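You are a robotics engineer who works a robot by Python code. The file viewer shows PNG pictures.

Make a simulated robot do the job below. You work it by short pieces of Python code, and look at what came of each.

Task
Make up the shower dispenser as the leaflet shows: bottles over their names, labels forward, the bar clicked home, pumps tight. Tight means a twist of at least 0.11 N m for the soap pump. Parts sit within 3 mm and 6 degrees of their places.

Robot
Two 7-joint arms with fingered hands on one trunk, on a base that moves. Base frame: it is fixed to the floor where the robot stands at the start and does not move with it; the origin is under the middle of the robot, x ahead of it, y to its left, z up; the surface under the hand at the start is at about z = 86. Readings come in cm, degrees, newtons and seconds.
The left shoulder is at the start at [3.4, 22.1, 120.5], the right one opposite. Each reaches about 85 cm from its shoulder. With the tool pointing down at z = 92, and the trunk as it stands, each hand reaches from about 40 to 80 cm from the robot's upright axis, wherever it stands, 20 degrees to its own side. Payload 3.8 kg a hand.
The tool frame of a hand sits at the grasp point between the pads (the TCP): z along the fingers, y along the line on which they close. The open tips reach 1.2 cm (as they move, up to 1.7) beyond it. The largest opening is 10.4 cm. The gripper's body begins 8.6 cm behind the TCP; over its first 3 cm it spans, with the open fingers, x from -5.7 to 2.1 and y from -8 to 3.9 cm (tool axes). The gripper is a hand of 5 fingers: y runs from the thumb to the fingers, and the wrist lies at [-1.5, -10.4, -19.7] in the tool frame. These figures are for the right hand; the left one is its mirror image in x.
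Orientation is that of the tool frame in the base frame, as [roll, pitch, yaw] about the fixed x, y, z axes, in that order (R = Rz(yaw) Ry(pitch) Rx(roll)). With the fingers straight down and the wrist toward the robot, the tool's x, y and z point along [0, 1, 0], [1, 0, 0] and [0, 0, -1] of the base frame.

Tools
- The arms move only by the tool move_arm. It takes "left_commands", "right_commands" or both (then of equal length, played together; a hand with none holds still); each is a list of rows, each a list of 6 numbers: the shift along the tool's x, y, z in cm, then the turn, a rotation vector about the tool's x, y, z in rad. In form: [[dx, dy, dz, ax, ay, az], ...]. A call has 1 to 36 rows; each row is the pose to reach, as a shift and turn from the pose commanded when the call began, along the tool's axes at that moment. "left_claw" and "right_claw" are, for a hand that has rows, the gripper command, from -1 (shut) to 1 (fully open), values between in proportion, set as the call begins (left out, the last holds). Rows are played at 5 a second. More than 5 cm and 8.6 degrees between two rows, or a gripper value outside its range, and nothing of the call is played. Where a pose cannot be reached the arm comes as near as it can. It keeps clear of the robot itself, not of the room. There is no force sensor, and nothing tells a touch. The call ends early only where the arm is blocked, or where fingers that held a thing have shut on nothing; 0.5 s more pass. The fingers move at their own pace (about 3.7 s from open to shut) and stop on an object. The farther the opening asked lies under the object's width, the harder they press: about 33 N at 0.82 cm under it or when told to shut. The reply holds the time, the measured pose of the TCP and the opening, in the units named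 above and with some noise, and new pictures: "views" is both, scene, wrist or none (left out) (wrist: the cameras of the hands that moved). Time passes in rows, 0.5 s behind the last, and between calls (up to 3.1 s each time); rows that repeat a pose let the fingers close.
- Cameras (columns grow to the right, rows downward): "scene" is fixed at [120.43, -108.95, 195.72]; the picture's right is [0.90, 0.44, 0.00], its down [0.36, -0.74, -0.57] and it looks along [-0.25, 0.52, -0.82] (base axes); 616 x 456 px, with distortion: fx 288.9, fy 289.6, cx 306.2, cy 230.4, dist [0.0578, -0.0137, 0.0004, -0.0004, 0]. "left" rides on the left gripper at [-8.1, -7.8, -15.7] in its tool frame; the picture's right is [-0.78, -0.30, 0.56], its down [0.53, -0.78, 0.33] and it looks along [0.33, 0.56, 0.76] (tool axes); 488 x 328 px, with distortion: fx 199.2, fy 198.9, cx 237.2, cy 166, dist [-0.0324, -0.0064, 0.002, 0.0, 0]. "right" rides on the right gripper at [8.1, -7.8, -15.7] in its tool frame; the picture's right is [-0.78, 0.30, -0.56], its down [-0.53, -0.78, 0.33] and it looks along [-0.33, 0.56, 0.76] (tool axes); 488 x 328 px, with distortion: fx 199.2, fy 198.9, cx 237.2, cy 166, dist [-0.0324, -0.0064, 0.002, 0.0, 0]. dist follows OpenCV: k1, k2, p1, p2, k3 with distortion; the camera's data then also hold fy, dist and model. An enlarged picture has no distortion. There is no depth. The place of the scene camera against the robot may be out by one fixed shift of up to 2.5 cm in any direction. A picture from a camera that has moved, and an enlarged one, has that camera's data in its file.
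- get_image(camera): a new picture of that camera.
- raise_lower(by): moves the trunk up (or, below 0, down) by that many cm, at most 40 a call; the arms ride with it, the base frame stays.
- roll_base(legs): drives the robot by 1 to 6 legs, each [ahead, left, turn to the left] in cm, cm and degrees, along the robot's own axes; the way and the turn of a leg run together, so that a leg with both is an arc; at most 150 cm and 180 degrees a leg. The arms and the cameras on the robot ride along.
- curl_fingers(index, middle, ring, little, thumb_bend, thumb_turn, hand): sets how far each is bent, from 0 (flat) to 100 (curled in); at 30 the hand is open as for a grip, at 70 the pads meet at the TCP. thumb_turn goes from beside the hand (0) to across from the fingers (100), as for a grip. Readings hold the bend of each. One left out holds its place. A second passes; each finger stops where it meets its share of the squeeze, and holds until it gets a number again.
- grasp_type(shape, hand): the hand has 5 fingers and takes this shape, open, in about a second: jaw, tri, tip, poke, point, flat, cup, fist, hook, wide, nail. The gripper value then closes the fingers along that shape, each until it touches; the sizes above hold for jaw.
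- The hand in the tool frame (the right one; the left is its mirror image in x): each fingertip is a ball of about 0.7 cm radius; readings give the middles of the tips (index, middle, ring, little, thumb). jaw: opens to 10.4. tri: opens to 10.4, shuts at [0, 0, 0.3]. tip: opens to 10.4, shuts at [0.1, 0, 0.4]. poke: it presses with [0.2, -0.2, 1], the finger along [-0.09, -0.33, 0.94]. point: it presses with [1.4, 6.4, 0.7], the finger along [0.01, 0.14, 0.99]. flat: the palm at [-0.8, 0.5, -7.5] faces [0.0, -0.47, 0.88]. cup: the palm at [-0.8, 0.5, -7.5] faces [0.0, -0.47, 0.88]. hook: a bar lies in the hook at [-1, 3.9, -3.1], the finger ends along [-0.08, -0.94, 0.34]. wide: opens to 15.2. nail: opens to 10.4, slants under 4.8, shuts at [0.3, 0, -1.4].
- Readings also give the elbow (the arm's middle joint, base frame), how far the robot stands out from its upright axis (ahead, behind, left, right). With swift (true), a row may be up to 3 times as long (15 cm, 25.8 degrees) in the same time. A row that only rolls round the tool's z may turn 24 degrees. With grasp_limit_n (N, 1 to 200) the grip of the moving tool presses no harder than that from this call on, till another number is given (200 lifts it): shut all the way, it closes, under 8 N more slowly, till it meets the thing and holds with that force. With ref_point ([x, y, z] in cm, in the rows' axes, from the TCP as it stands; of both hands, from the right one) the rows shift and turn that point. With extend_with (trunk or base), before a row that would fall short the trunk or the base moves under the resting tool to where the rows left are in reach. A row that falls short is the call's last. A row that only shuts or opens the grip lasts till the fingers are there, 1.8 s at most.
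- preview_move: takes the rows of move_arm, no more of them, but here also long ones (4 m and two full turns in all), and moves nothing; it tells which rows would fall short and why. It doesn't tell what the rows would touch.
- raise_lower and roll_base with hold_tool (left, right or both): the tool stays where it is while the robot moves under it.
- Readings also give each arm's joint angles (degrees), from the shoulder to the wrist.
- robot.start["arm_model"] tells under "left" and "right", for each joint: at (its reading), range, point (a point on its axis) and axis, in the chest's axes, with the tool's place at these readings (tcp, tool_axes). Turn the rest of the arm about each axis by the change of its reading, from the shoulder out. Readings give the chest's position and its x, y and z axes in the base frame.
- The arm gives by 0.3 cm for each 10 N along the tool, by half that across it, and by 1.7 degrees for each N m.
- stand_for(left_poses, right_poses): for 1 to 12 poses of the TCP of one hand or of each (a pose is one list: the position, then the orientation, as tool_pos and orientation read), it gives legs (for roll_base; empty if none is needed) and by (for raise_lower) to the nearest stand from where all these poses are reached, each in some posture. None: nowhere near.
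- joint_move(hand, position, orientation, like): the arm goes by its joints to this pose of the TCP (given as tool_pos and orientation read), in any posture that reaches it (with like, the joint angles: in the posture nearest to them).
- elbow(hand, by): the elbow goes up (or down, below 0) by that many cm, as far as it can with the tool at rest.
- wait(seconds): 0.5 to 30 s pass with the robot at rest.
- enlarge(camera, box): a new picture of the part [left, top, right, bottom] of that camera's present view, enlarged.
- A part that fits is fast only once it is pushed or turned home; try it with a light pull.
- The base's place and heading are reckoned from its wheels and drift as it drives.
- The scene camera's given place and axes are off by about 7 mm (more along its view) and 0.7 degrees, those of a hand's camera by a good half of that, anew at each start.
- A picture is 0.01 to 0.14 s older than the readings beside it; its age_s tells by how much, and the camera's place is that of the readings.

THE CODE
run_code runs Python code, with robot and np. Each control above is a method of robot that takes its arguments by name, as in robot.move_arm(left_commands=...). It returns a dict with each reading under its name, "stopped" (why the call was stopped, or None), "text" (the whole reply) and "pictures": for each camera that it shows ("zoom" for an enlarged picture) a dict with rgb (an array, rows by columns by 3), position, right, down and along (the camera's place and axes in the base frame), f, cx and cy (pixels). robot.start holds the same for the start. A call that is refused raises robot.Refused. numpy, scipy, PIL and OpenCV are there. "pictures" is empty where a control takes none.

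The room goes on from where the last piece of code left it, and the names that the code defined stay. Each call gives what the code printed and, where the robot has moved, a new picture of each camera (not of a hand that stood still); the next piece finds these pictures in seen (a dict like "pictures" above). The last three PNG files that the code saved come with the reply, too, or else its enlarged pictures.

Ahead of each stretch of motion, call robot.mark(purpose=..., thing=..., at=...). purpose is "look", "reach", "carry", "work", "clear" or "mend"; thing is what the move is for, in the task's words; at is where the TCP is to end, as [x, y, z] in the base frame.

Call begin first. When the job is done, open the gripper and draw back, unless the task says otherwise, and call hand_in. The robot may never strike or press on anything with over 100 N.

Request:
begin()

```text
The code runs in /workdir/runs/start0.
time_s: 0.0
left_tool_pos: [42.53, 27.55, 124.78]
left_orientation: [-179.9, 0.0, 90.0]
left_finger_gap: 10.37
left_shape: jaw
left_bend: [30.0, 30.0, 30.0, 30.0, 30.0, 97.0]
left_fingertips: [[-0.55, 5.84, 0.25], [1.06, 5.92, 0.39], [2.8, 6.03, -0.03], [4.31, 5.72, -1.88], [-0.02, -5.88, 0.23]]
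left_joint angles: [81.0, 58.2, -26.3, 116.0, 74.2, -115.2, 40.1]
left_elbow: [19.78, 46.25, 119.29]
right_tool_pos: [59.53, -13.27, 119.33]
right_orientation: [-179.9, 0.0, 90.0]
right_finger_gap: 10.39
right_shape: jaw
right_bend: [30.0, 30.0, 30.0, 30.0, 30.0, 97.0]
right_fingertips: [[0.64, 5.74, 0.3], [-1.12, 5.9, 0.45], [-2.71, 5.94, -0.01], [-4.29, 5.73, -1.92], [-0.03, -5.94, 0.13]]
right_joint angles: [75.1, 9.0, -21.5, 84.9, 20.5, -112.8, 22.2]
right_elbow: [31.38, -25.53, 113.16]
trunk travel left (down, up): [-27.9, 17.7]
robot x, y, heading: [-0.02, 0.06, -0.0]
stands out: [67.1, 36.8, 54.2, 36.4]
chest position: [-0.5, -0.01, 120.83]
chest axes: [[0.9965, 0.0, -0.084], [0.0, 1.0, -0.0001], [0.084, 0.0001, 0.9965]]
at 0 s; pictures: scene, right, left
```

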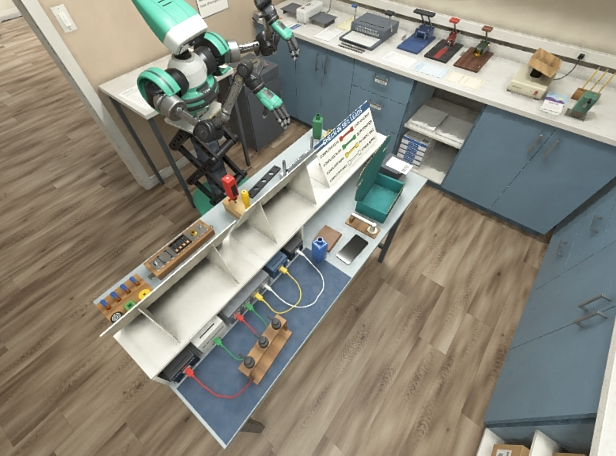

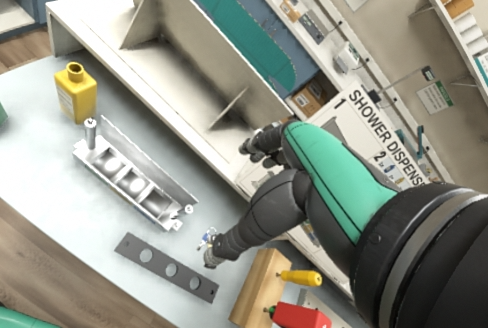

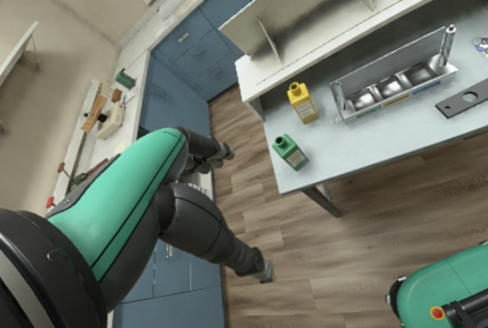

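```python
from PIL import Image
import cv2
print(robot.start.keys())
print(robot.start['arm_model'])
for k,v in robot.start['pictures'].items():
    print(k,{a:b for a,b in v.items() if a!='rgb'}, v['rgb'].shape)
def zoom(cam,box,name):
    r=robot.enlarge(camera=cam,box=box)
    p=r['pictures']['zoom']
    Image.fromarray(p['rgb']).save(name)
    return p
z1=zoom('scene',[200,90,420,270],'z1.png')
print({a:b for a,b in z1.items() if a!='rgb'}, z1['rgb'].shape)
z2=zoom('right',[40,50,260,320],'z2.png')
z3=zoom('left',[260,10,488,180],'z3.png')
```

```text
dict_keys(['stopped', 'text', 'time_s', 'left_tool_pos', 'left_orientation', 'left_finger_gap', 'left_shape', 'left_bend', 'left_fingertips', 'left_joint angles', 'left_elbow', 'right_tool_pos', 'right_orientation', 'right_finger_gap', 'right_shape', 'right_bend', 'right_fingertips', 'right_joint angles', 'right_elbow', 'trunk travel left (down, up)', 'robot x, y, heading', 'stands out', 'chest position', 'chest axes', 'pictures', 'arm_model'])
{'left': {'at': [80.96, 58.22, -26.32, 115.98, 74.16, -115.17, 40.07], 'range': [[-66.0, 170.0], [-23.0, 147.0], [-147.0, 147.0], [2.0, 144.0], [-164.0, 164.0], [-115.0, 115.0], [-172.0, 172.0]], 'point': [[3.97, 15.2, 0.02], [3.97, 22.1, 0.03], [8.52, 29.55, -0.7], [20.67, 46.24, 0.06], [25.17, 42.08, 9.08], [30.36, 29.09, 26.45], [34.03, 29.1, 22.35]], 'axis': [[0.0, -1.0, -0.0001], [0.1568, -0.0001, 0.9876], [-0.5201, -0.8501, 0.0825], [0.6831, -0.472, -0.5573], [-0.2331, 0.5823, -0.7788], [-0.4795, -0.7656, -0.4289], [-0.6666, -0.0002, 0.7454]], 'slides': [False, False, False, False, False, False, False], 'tcp': [42.42, 27.6, 7.67], 'tool_axes': [[-0.0005, 1.0, -0.0002], [0.9965, 0.0005, 0.0837], [0.0837, -0.0002, -0.9965]]}, 'right': {'at': [75.09, 8.97, -21.55, 84.89, 20.51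, -112.81, 22.16], 'range': [[-66.0, 170.0], [-23.0, 147.0], [-147.0, 147.0], [2.0, 144.0], [-164.0, 164.0], [-115.0, 115.0], [-172.0, 172.0]], 'point': [[3.97, -15.22, 0.02], [3.97, -22.12, 0.02], [12.33, -23.48, -2.2], [32.71, -25.6, -4.78], [39.42, -22.51, 3.25], [47.86, -14.76, 22.38], [51.52, -14.76, 18.28]], 'axis': [[0.0, -1.0, -0.0001], [-0.2571, 0.0001, -0.9664], [0.9546, -0.1559, -0.254], [-0.0457, -0.9188, 0.3922], [0.3783, 0.3474, 0.858], [0.2811, -0.9262, 0.2511], [0.6663, 0.0, -0.7457]], 'slides': [False, False, False, False, False, False, False], 'tcp': [59.91, -13.25, 3.6], 'tool_axes': [[0.0002, 1.0, 0.0003], [0.9965, -0.0003, 0.0833], [0.0833, 0.0002, -0.9965]]}}
scene {'position': array([ 120.43, -108.95,  195.72]), 'right': array([0.9   , 0.4359, 0.    ]), 'down': array([ 0.3574, -0.7379, -0.5724]), 'along': array([-0.2495,  0.5152, -0.8199]), 'f': 288.9, 'cx': 306.2, 'cy': 230.4, 'fy': 289.6, 'dist': array([ 0.0578, -0.0137,  0.0004, -0.0004,  0.    ]), 'model': 'radial', 'age_s': 0.064} (456, 616, 3)
right {'position': array([ 51.79,  -5.19, 134.97]), 'right': array([ 0.2952, -0.7763,  0.5569]), 'down': array([-0.7774, -0.534 , -0.3324]), 'along': array([ 0.5554, -0.3349, -0.7612]), 'f': 199.2, 'cx': 237.2, 'cy': 166.0, 'fy': 198.9, 'dist': array([-0.0324, -0.0064,  0.002 ,  0.    ,  0.    ]), 'model': 'radial', 'age_s': 0.043} (328, 488, 3)
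left {'position': array([ 34.57,  19.35, 140.56]), 'right': array([-0.2964, -0.7763, -0.5563]), 'down': array([-0.7776,  0.5344, -0.3313]), 'along': array([ 0.5545,  0.3344, -0.762 ]), 'f': 199.2, 'cx': 237.2, 'cy': 166.0, 'fy': 198.9, 'dist': array([-0.0324, -0.0064,  0.002 ,  0.    ,  0.    ]), 'model': 'radial', 'age_s': 0.022} (328, 488, 3)
{'position': array([ 120.43, -108.95,  195.72]), 'right': array([0.9   , 0.4359, 0.    ]), 'down': array([ 0.3574, -0.7379, -0.5724]), 'along': array([-0.2495,  0.5152, -0.8199]), 'f': 740.1, 'cx': 298.2, 'cy': 354.4, 'age_s': 0.064} (456, 616, 3)
at 0 s; pictures: z1.png, z2.png, z3.png
```

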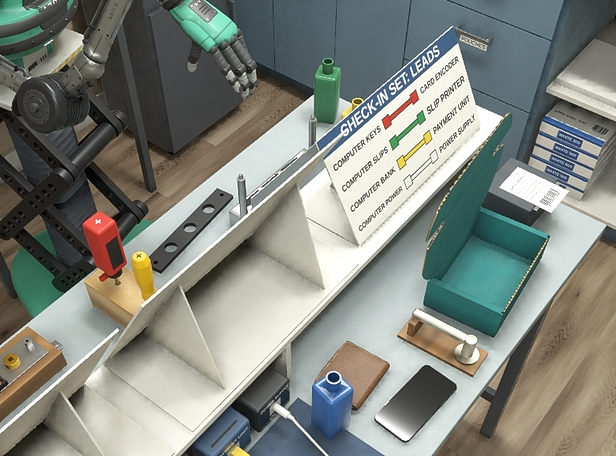

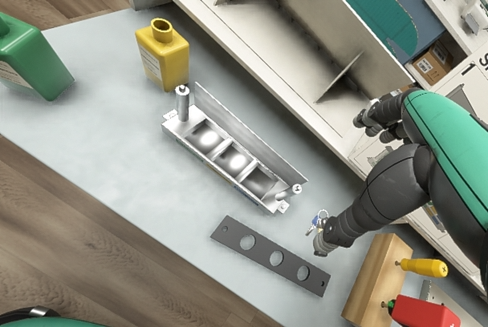

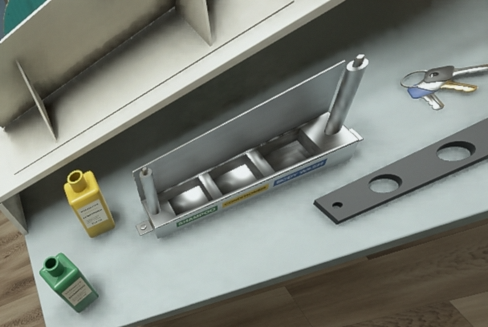

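```python
z1=zoom('right',[300,60,488,230],'z1.png')
z2=zoom('scene',[80,200,260,350],'z2.png')
z3=zoom('scene',[290,140,440,280],'z3.png')
for z in (z1,z2,z3): print({a:b for a,b in z.items() if a!='rgb'})
```

```text
{'position': array([ 51.79,  -5.19, 134.97]), 'right': array([ 0.2952, -0.7763,  0.5569]), 'down': array([-0.7774, -0.534 , -0.3324]), 'along': array([ 0.5554, -0.3349, -0.7612]), 'f': 341.4, 'cx': -53.7, 'cy': 207.9, 'age_s': 0.043}
{'position': array([ 120.43, -108.95,  195.72]), 'right': array([0.9   , 0.4359, 0.    ]), 'down': array([ 0.3574, -0.7379, -0.5724]), 'along': array([-0.2495,  0.5152, -0.8199]), 'f': 887.9, 'cx': 715.5, 'cy': 92.9, 'age_s': 0.064}
{'position': array([ 120.43, -108.95,  195.72]), 'right': array([0.9   , 0.4359, 0.    ]), 'down': array([ 0.3574, -0.7379, -0.5724]), 'along': array([-0.2495,  0.5152, -0.8199]), 'f': 946.2, 'cx': 117.8, 'cy': 293.7, 'age_s': 0.064}
at 0 s; pictures: z1.png, z2.png, z3.png
```

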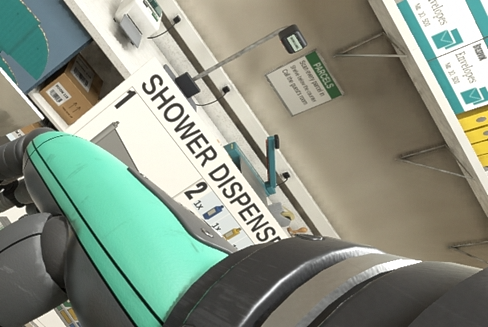

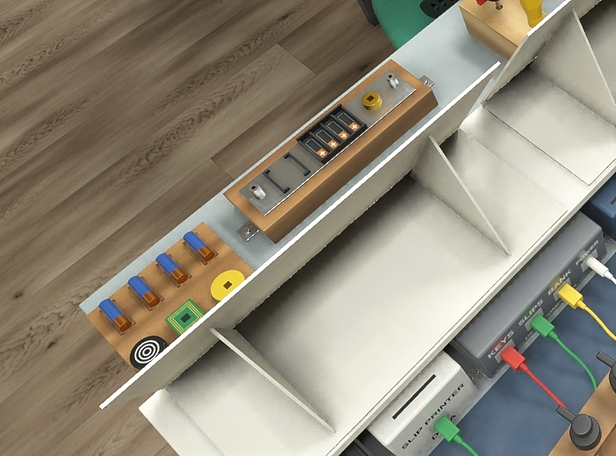

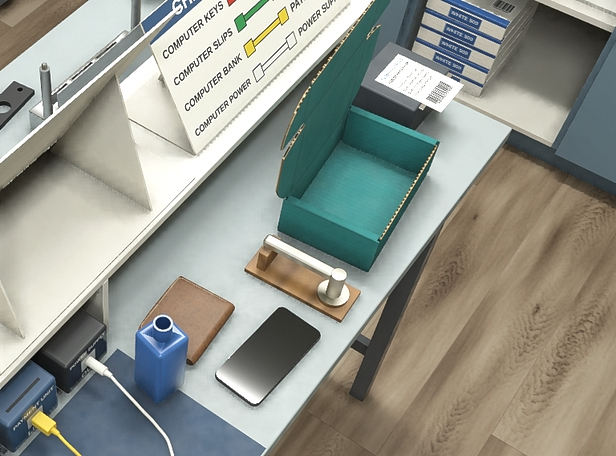

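```python
from scipy.spatial.transform import Rotation as Rot
from PIL import ImageDraw
np.set_printoptions(precision=2,suppress=True,linewidth=150)
def K(p): return np.array([[p['f'],0,p['cx']],[0,p.get('fy',p['f']),p['cy']],[0,0,1.]])
def Rc(p): return np.array([p['right'],p['down'],p['along']])
def proj(p,P):
    P=np.atleast_2d(np.array(P,float)); c=(P-p['position'])@Rc(p).T
    x=c[:,0]/c[:,2]; y=c[:,1]/c[:,2]
    if 'dist' in p:
        k1,k2,p1,p2,k3=p['dist']; r2=x*x+y*y
        bad=r2>3.0
        s=1+k1*r2+k2*r2*r2
        x,y=x*s+2*p1*x*y+p2*(r2+2*x*x), y*s+p1*(r2+2*y*y)+2*p2*x*y
        x[bad]=1e3
    uv=np.stack([x*p['f']+p['cx'],y*p.get('fy',p['f'])+p['cy']],1)
    uv[c[:,2]<=0]=-1e5
    return uv
def ray(p,uv):
    if 'dist' in p:
        q=cv2.undistortPoints(np.array([[uv]],float),K(p),np.array(p['dist'],float))[0,0]
    else: q=np.array([(uv[0]-p['cx'])/p['f'],(uv[1]-p['cy'])/p.get('fy',p['f'])])
    d=Rc(p).T@np.array([q[0],q[1],1]); return d/np.linalg.norm(d)
def onz(p,uv,z):
    d=ray(p,uv); return p['position']+d*(z-p['position'][2])/d[2]
def tri(*obs):
    A=np.zeros((3,3)); b=np.zeros(3)
    for p,uv in obs:
        d=ray(p,uv); M=np.eye(3)-np.outer(d,d); A+=M; b+=M@p['position']
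    X=np.linalg.solve(A,b)
    return X,[round(float(np.linalg.norm(np.cross(ray(p,uv),X-p['position']))),2) for p,uv in obs]
def ortho(p,z,xr,yr,s,name=None,grid=10):
    # picture: up=+x, left=+y
    xs=np.arange(xr[1],xr[0],-1/s); ys=np.arange(yr[1],yr[0],-1/s)
    Y,X=np.meshgrid(ys,xs); P=np.stack([X.ravel(),Y.ravel(),np.full(X.size,z)],1)
    uv=proj(p,P).astype(np.float32)
    im=cv2.remap(p['rgb'],uv[:,0].reshape(X.shape),uv[:,1].reshape(X.shape),cv2.INTER_CUBIC)
    I=Image.fromarray(im); d=ImageDraw.Draw(I,'RGBA')
    if grid:
        for x in np.arange(np.ceil(xr[0]/grid)*grid,xr[1],grid):
            v=(xr[1]-x)*s; d.line([(0,v),(I.width,v)],fill=(255,0,0,70)); d.text((2,v),'%g'%x,fill=(255,0,0,255))
        for y in np.arange(np.ceil(yr[0]/grid)*grid,yr[1],grid):
            u=(yr[1]-y)*s; d.line([(u,0),(u,I.height)],fill=(255,0,0,70)); d.text((u+1,2),'%g'%y,fill=(255,0,0,255))
    if name: I.save(name)
    return I
S0=robot.start['pictures']
ortho(S0['scene'],86,(10,150),(-130,70),5,'o1.png')
ortho(S0['scene'],0,(-120,300),(-250,250),2,'o2.png',grid=20)
ortho(S0['right'],86,(20,100),(-60,50),9,'o3.png')
```

```text
at 0 s; pictures: o1.png, o2.png, o3.png
```

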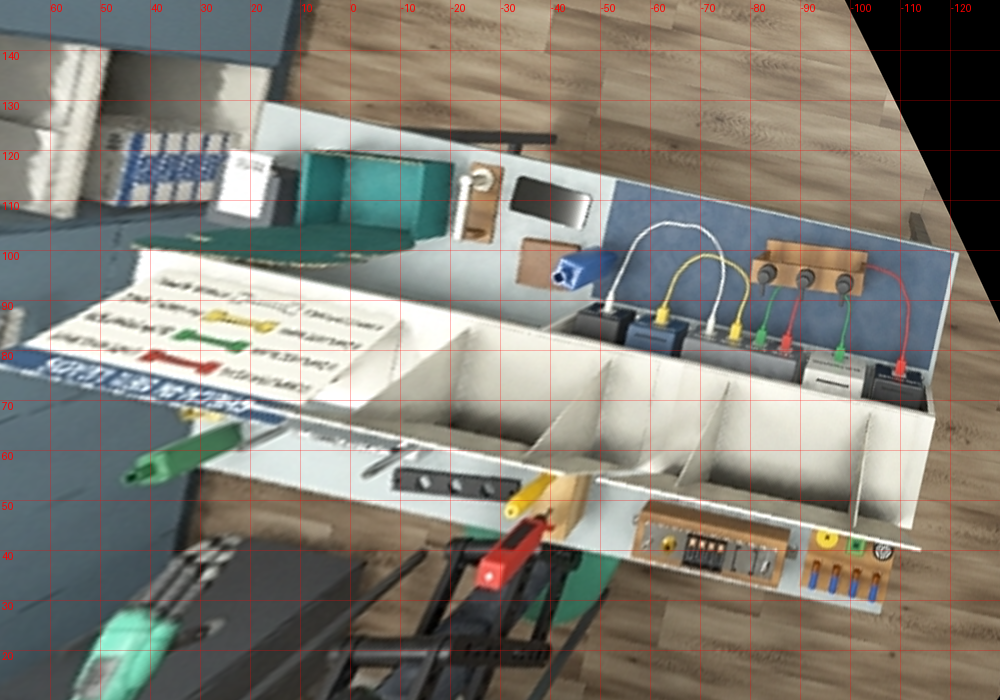

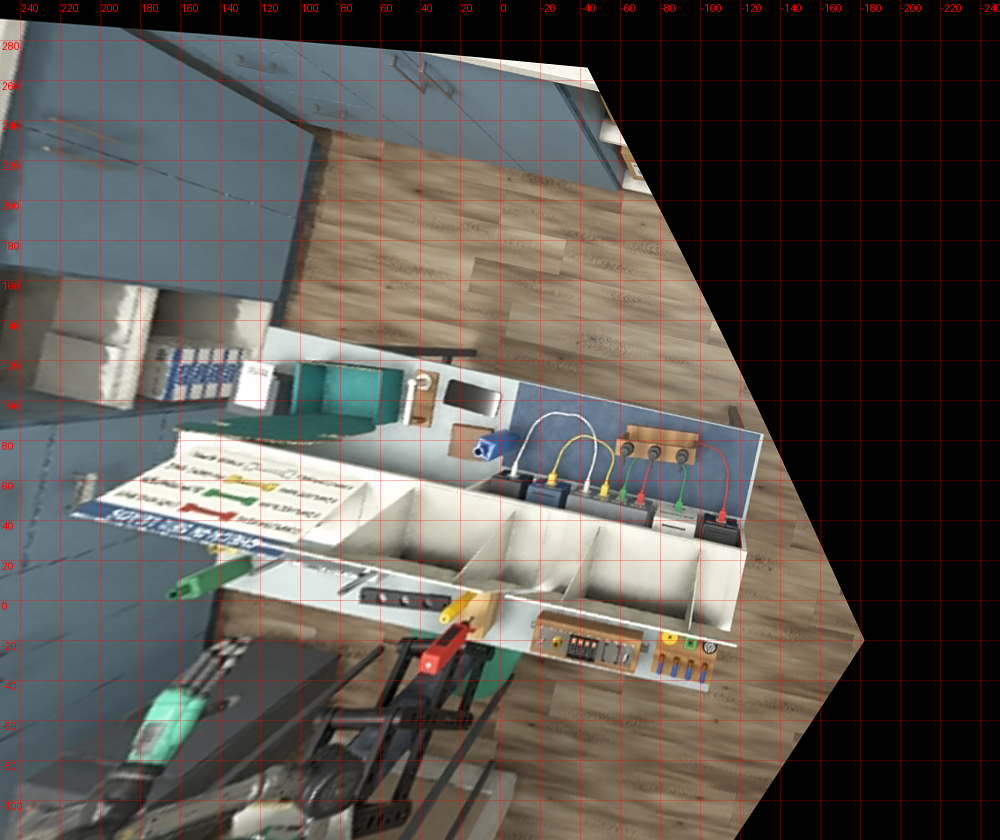

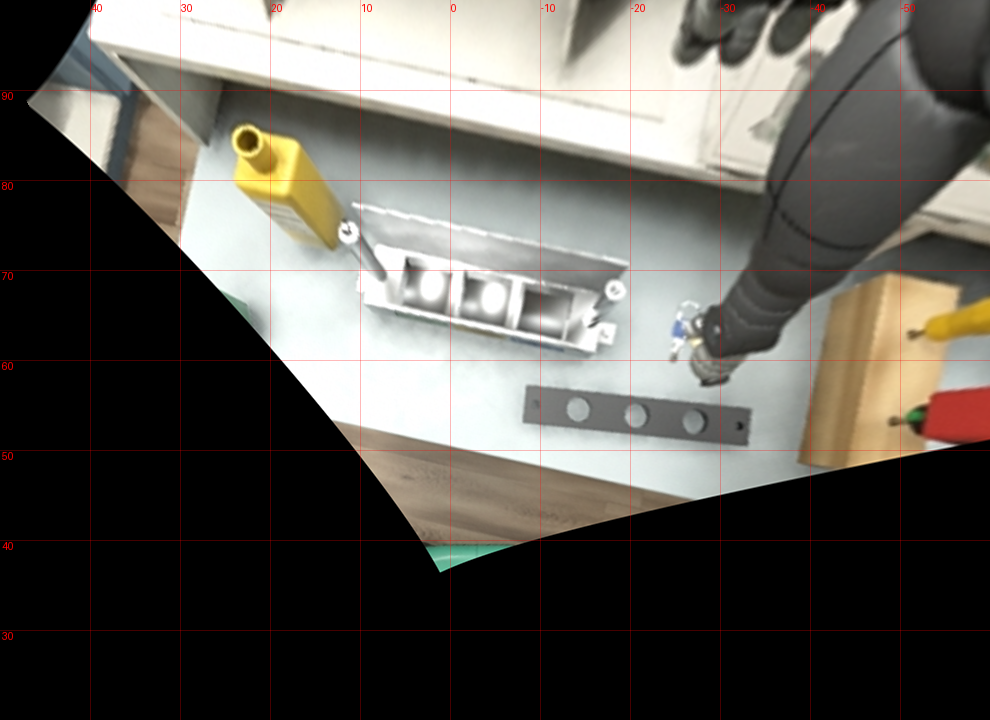

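```python
z1=zoom('scene',[300,195,400,270],'z1.png')
z2=zoom('scene',[270,0,450,130],'z2.png')
z3=zoom('scene',[430,10,616,150],'z3.png')
```

```text
at 0 s; pictures: z1.png, z2.png, z3.png
```

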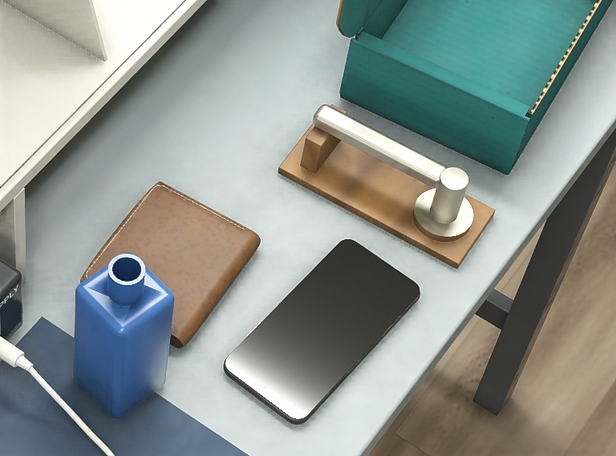

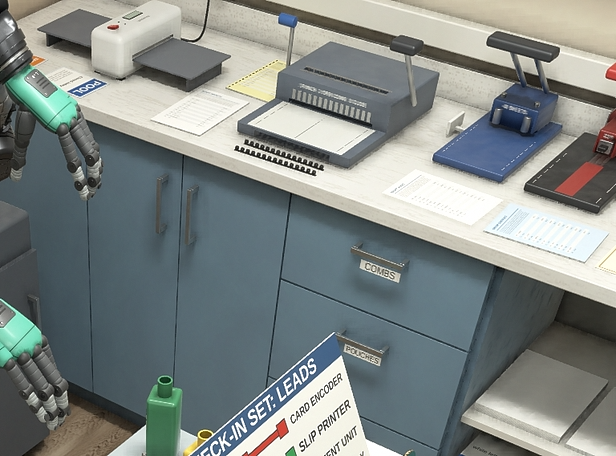

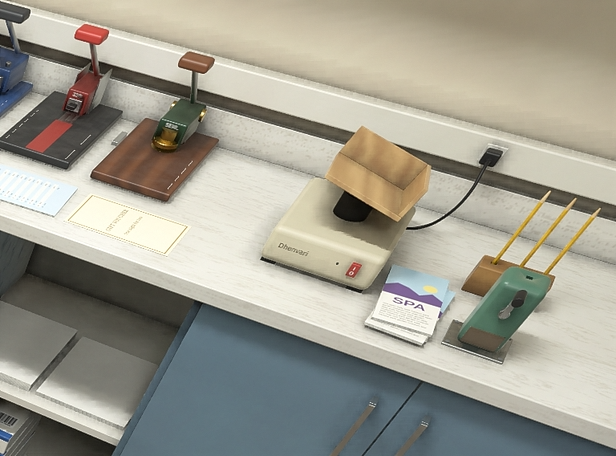

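```python
z4=zoom('left',[325,15,470,130],'z1.png')
z5=zoom('left',[255,70,345,180],'z2.png')
z6=zoom('right',[190,190,370,328],'z3.png')
```

```text
at 0 s; pictures: z1.png, z2.png, z3.png
```

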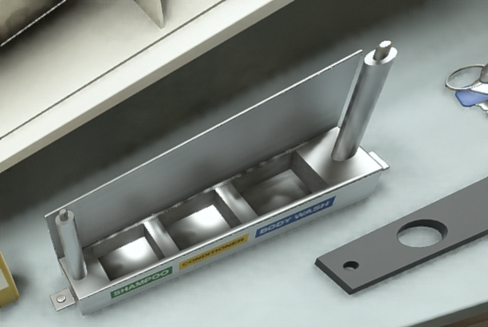

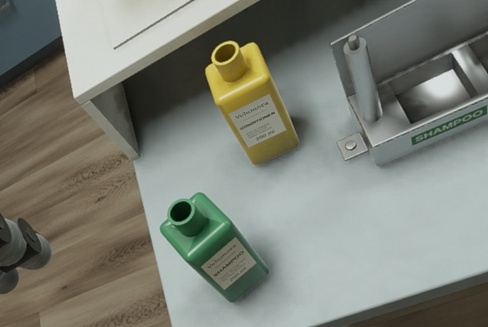

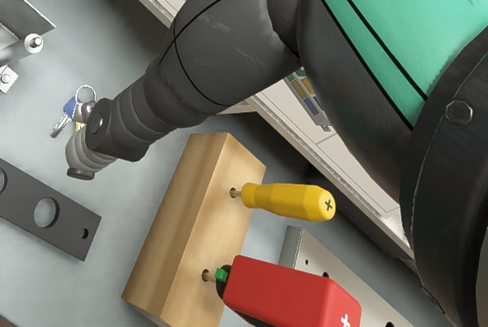

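```python
def show(p,name,s=2,step=50):
    I=Image.fromarray(p['rgb']).resize((p['rgb'].shape[1]*s,p['rgb'].shape[0]*s),Image.BICUBIC); d=ImageDraw.Draw(I,'RGBA')
    for u in range(0,p['rgb'].shape[1],step):
        d.line([((u+.5)*s,0),((u+.5)*s,I.height)],fill=(255,0,0,50)); d.text((u*s+2,2),str(u),fill=(255,0,0,255))
    for v in range(0,p['rgb'].shape[0],step):
        d.line([(0,(v+.5)*s),(I.width,(v+.5)*s)],fill=(255,0,0,50)); d.text((2,v*s+2),str(v),fill=(255,0,0,255))
    I.save(name); return I
za=zoom('right',[0,0,220,150],'z1.png'); show(za,'z1.png')
zb=zoom('left',[220,40,400,190],'z2.png'); show(zb,'z2.png')
zc=zoom('scene',[180,130,340,260],'z3.png'); show(zc,'z3.png')
```

```text
at 0 s; pictures: z1.png, z2.png, z3.png
```

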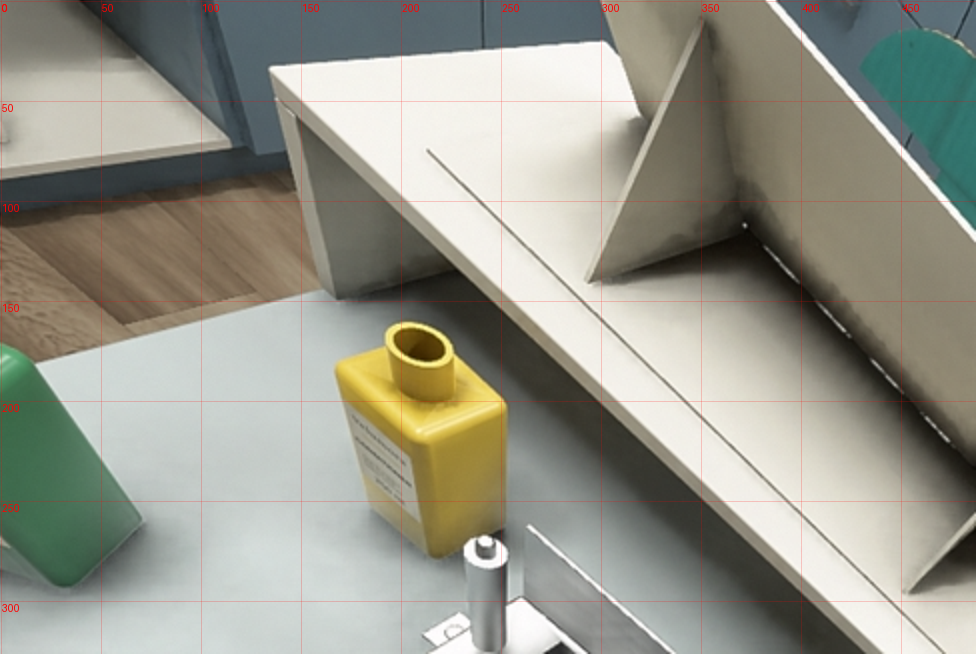

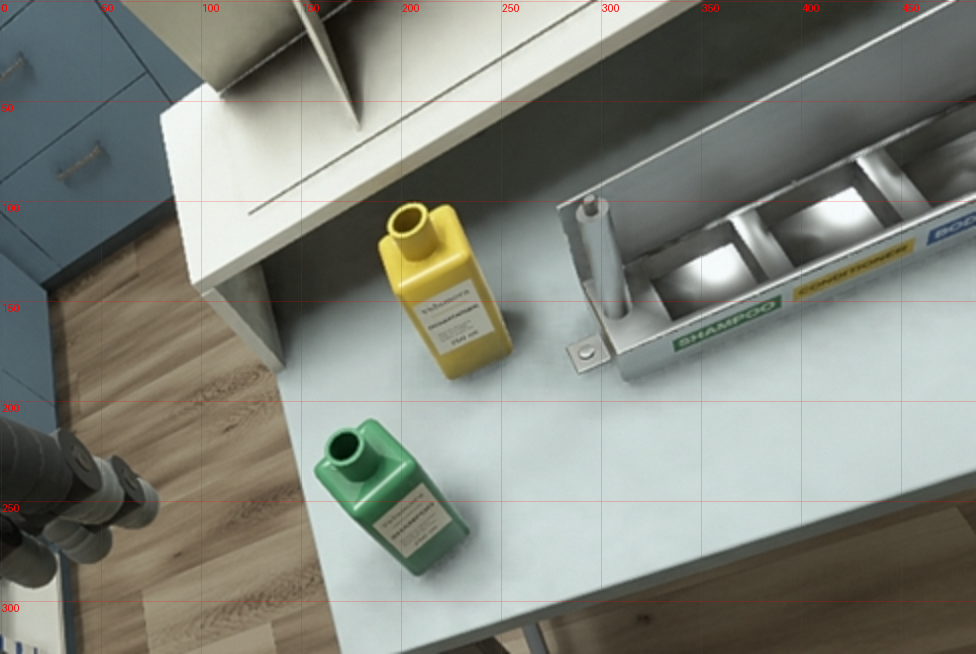

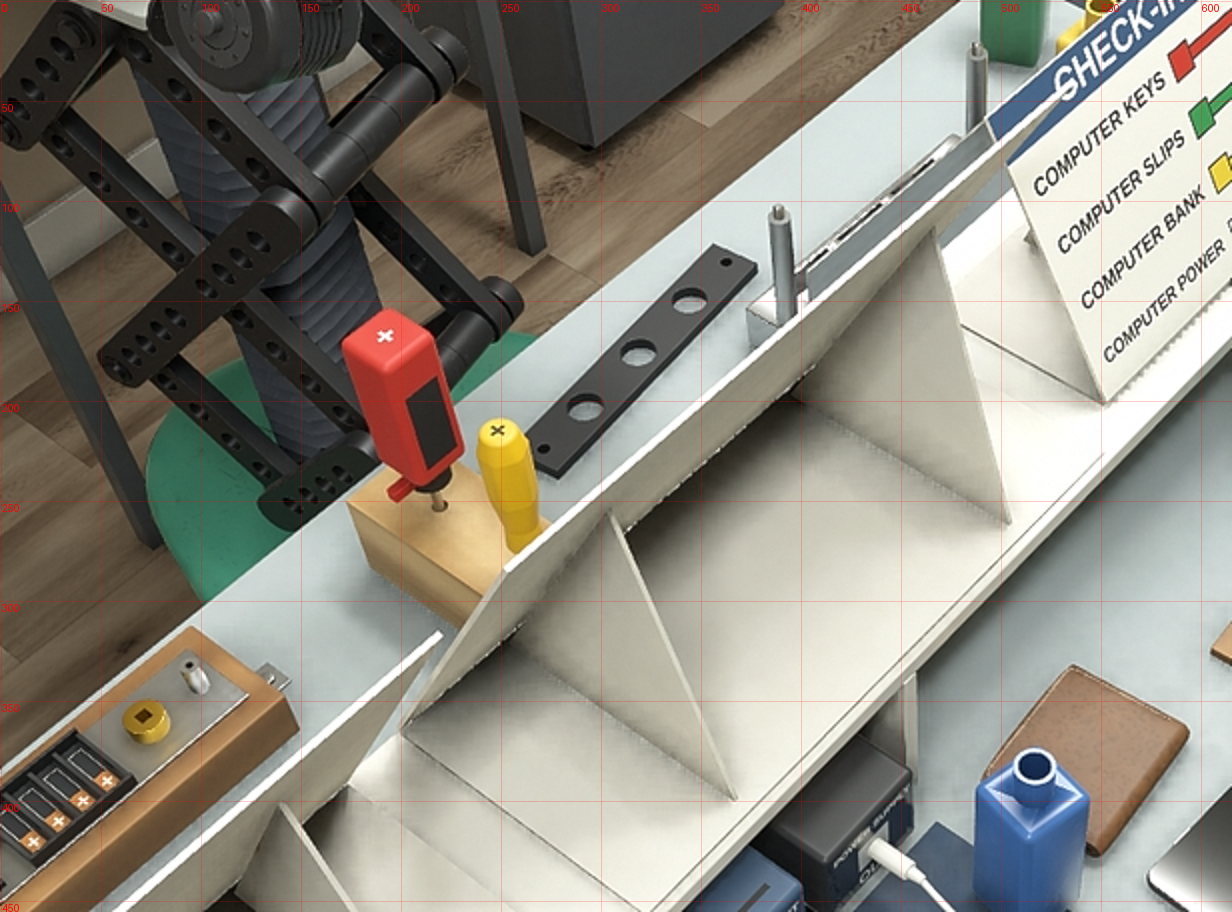

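```python
h=lambda u,v:(u/2-.25,v/2-.25)
print('shelf corner',tri((za,h(271,67)),(zb,h(191,285))))
print('shelf far corner',tri((za,h(605,42)),(zb,h(161,115))))
print('shelf foot',tri((za,h(337,298)),(zb,h(285,368))))
print('yellow mouth',tri((za,h(420,344)),(zb,h(408,218))))
print('post L pin',tri((za,h(485,541)),(zb,h(591,199))))
print('post L pin 3',tri((za,h(485,541)),(zb,h(591,199)),(zc,h(976,44))))
print('backplate corner',tri((za,h(528,526)),(zb,h(558,208))))
print('yellow base corner',tri((za,h(437,557)),(zb,h(512,352))))
print('green mouth', onz(zb,h(345,444),99.5))
print('post R', tri((z4,(385,45)),(zc,h(779,207))))
for z in (100,101,102): print('leaflet bottom', onz(zc,h(405,728),z), onz(zc,h(830,365),z))
for z in (120,125,130): print('leaflet top', onz(zc,h(505,570),z), onz(zc,h(1060,92),z))
```

```text
shelf corner (array([84.29, 28.06, 98.97]), [0.03, 0.03])
shelf far corner (array([102.89,  23.43,  99.51]), [0.12, 0.12])
shelf foot (array([83.81, 26.91, 85.88]), [0.1, 0.1])
yellow mouth (array([ 74.38,  13.99, 100.8 ]), [0.17, 0.17])
post L pin (array([ 67.68,   6.52, 100.47]), [0.36, 0.36])
post L pin 3 (array([67.92,  6.42, 99.91]), [0.55, 0.25, 0.31])
backplate corner (array([71.21,  6.94, 97.15]), [0.28, 0.28])
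yellow base corner (array([71.87, 12.45, 86.36]), [0.34, 0.34])
green mouth [63.76 24.16 99.5 ]
post R (array([ 63.02, -15.89,  99.74]), [0.15, 0.15])
leaflet bottom [ 64.86 -63.51 100.  ] [ 73.41 -27.83 100.  ]
leaflet bottom [ 65.44 -63.98 101.  ] [ 73.9  -28.68 101.  ]
leaflet bottom [ 66.02 -64.46 102.  ] [ 74.39 -29.52 102.  ]
leaflet top [ 75.57 -63.38 120.  ] [ 85.1  -19.95 120.  ]
leaflet top [ 78.53 -66.38 125.  ] [ 87.43 -25.83 125.  ]
leaflet top [ 81.5  -69.39 130.  ] [ 89.76 -31.7  130.  ]
at 0 s; pictures: none, as the robot has not moved
```

```python
z1=zoom('scene',[80,0,290,160],'z1.png')
z2=zoom('scene',[440,320,616,456],'z2.png')
z3=zoom('right',[180,0,400,150],'z3.png')
```

```text
at 0 s; pictures: z1.png, z2.png, z3.png
```

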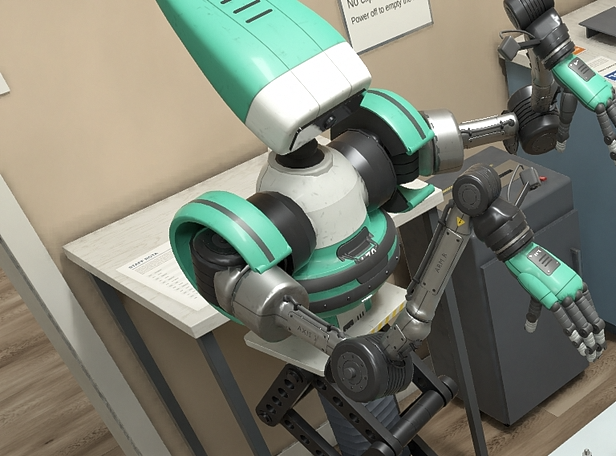

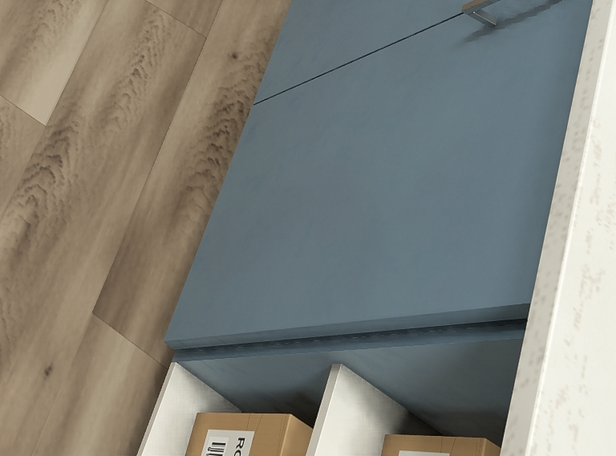

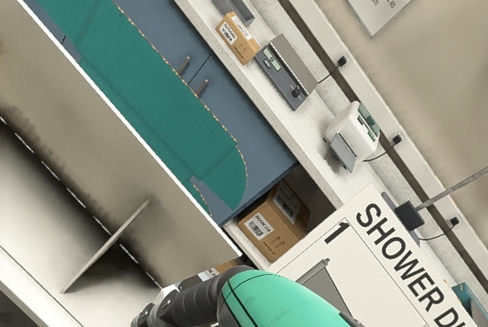

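```python
z1=zoom('left',[0,0,240,200],'z1.png')
z2=zoom('scene',[340,110,450,210],'z2.png')
z3=zoom('scene',[140,240,340,420],'z3.png')
```

```text
at 0 s; pictures: z1.png, z2.png, z3.png
```

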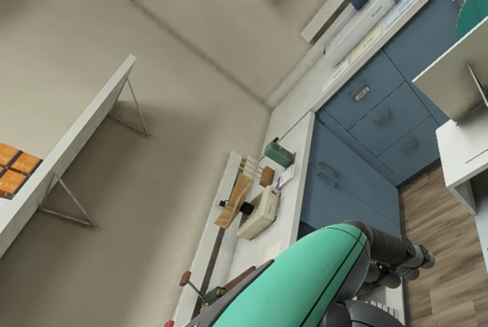

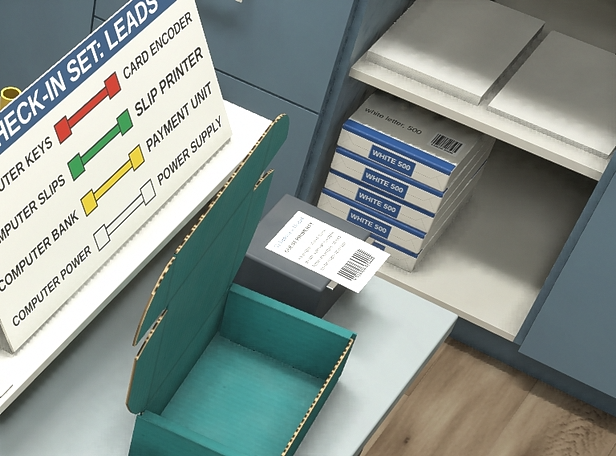

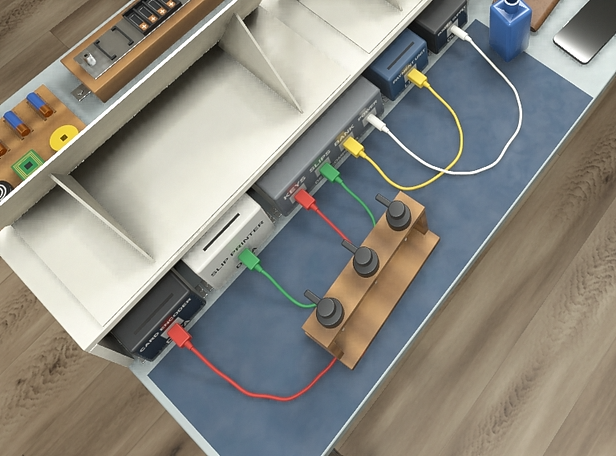

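```python
zp=zoom('scene',[215,310,317,386],'z1.png'); show(zp,'z1.png')
zq=zoom('scene',[270,212,372,288],'z2.png'); show(zq,'z2.png')
print(robot.start['text'])
print([a for a in dir(robot) if not a.startswith('_')])
```

```text
time_s: 0.0
left_tool_pos: [42.53, 27.55, 124.78]
left_orientation: [-179.9, 0.0, 90.0]
left_finger_gap: 10.37
left_shape: jaw
left_bend: [30.0, 30.0, 30.0, 30.0, 30.0, 97.0]
left_fingertips: [[-0.55, 5.84, 0.25], [1.06, 5.92, 0.39], [2.8, 6.03, -0.03], [4.31, 5.72, -1.88], [-0.02, -5.88, 0.23]]
left_joint angles: [81.0, 58.2, -26.3, 116.0, 74.2, -115.2, 40.1]
left_elbow: [19.78, 46.25, 119.29]
right_tool_pos: [59.53, -13.27, 119.33]
right_orientation: [-179.9, 0.0, 90.0]
right_finger_gap: 10.39
right_shape: jaw
right_bend: [30.0, 30.0, 30.0, 30.0, 30.0, 97.0]
right_fingertips: [[0.64, 5.74, 0.3], [-1.12, 5.9, 0.45], [-2.71, 5.94, -0.01], [-4.29, 5.73, -1.92], [-0.03, -5.94, 0.13]]
right_joint angles: [75.1, 9.0, -21.5, 84.9, 20.5, -112.8, 22.2]
right_elbow: [31.38, -25.53, 113.16]
trunk travel left (down, up): [-27.9, 17.7]
robot x, y, heading: [-0.02, 0.06, -0.0]
stands out: [67.1, 36.8, 54.2, 36.4]
chest position: [-0.5, -0.01, 120.83]
chest axes: [[0.9965, 0.0, -0.084], [0.0, 1.0, -0.0001], [0.084, 0.0001, 0.9965]]
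['Refused', 'start']
at 0 s; pictures: z1.png, z2.png
```

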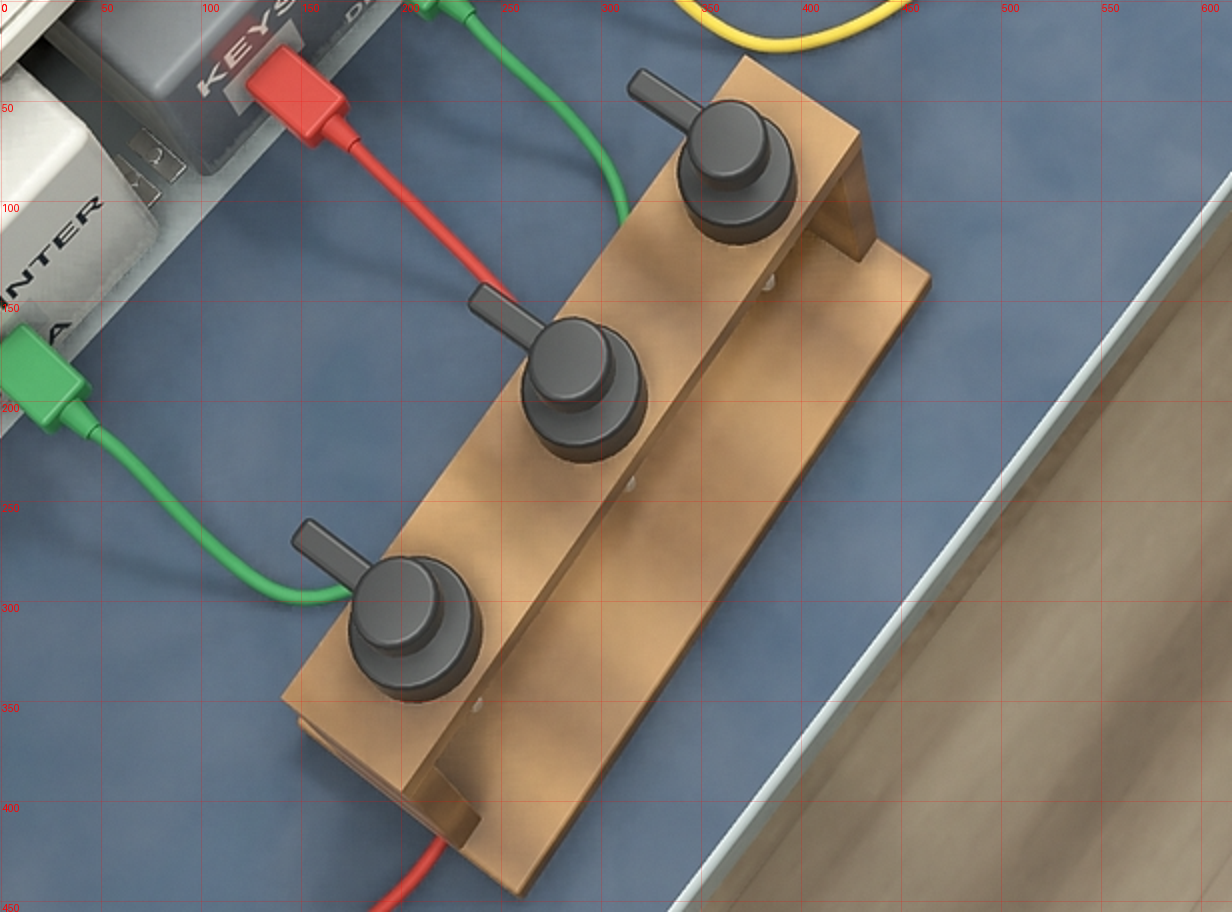

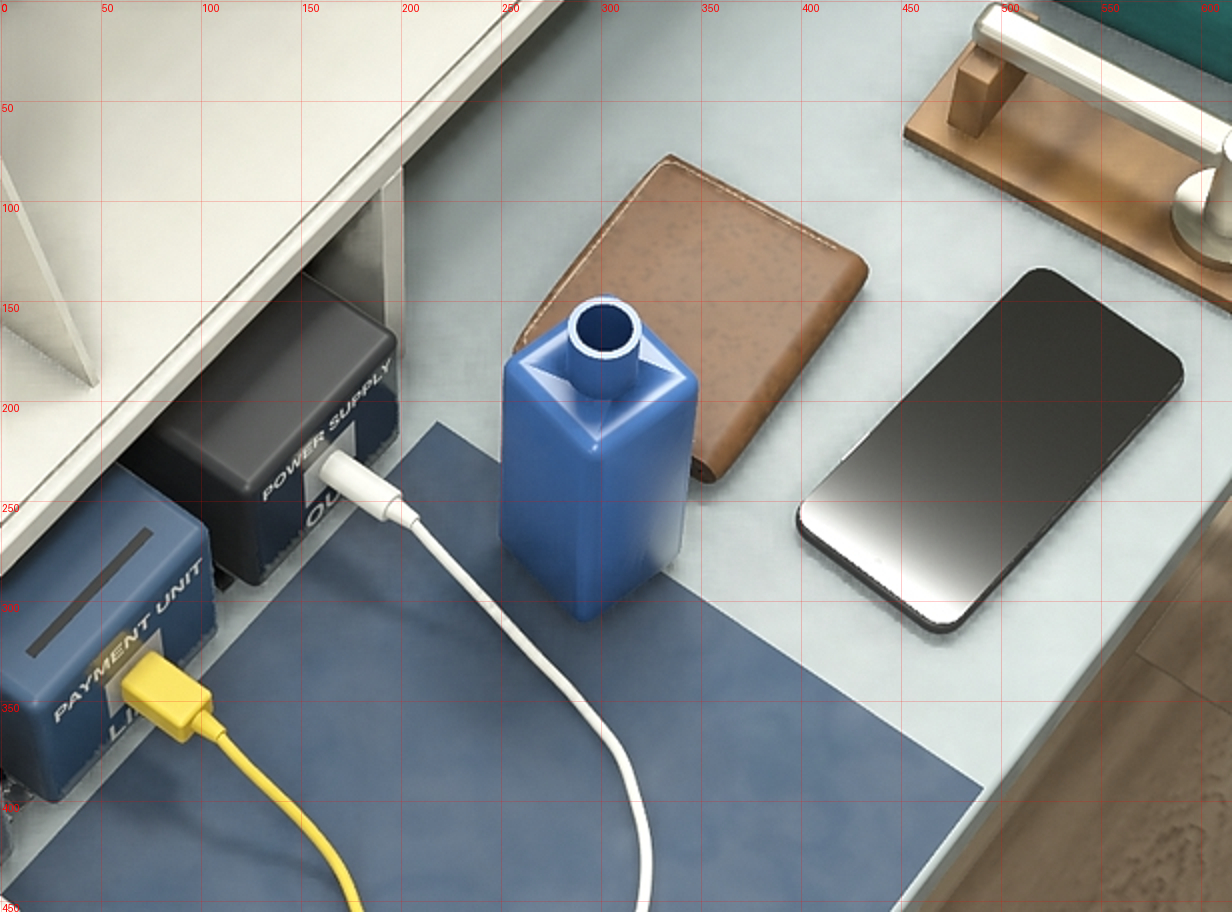

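```python
zr=zoom('scene',[0,0,300,222],'z1.png'); show(zr,'z1.png')
zs=zoom('scene',[330,150,616,456],'z2.png'); show(zs,'z2.png')
show(S0['scene'],'z3.png')
```

```text
at 0 s; pictures: z1.png, z2.png, z3.png
```

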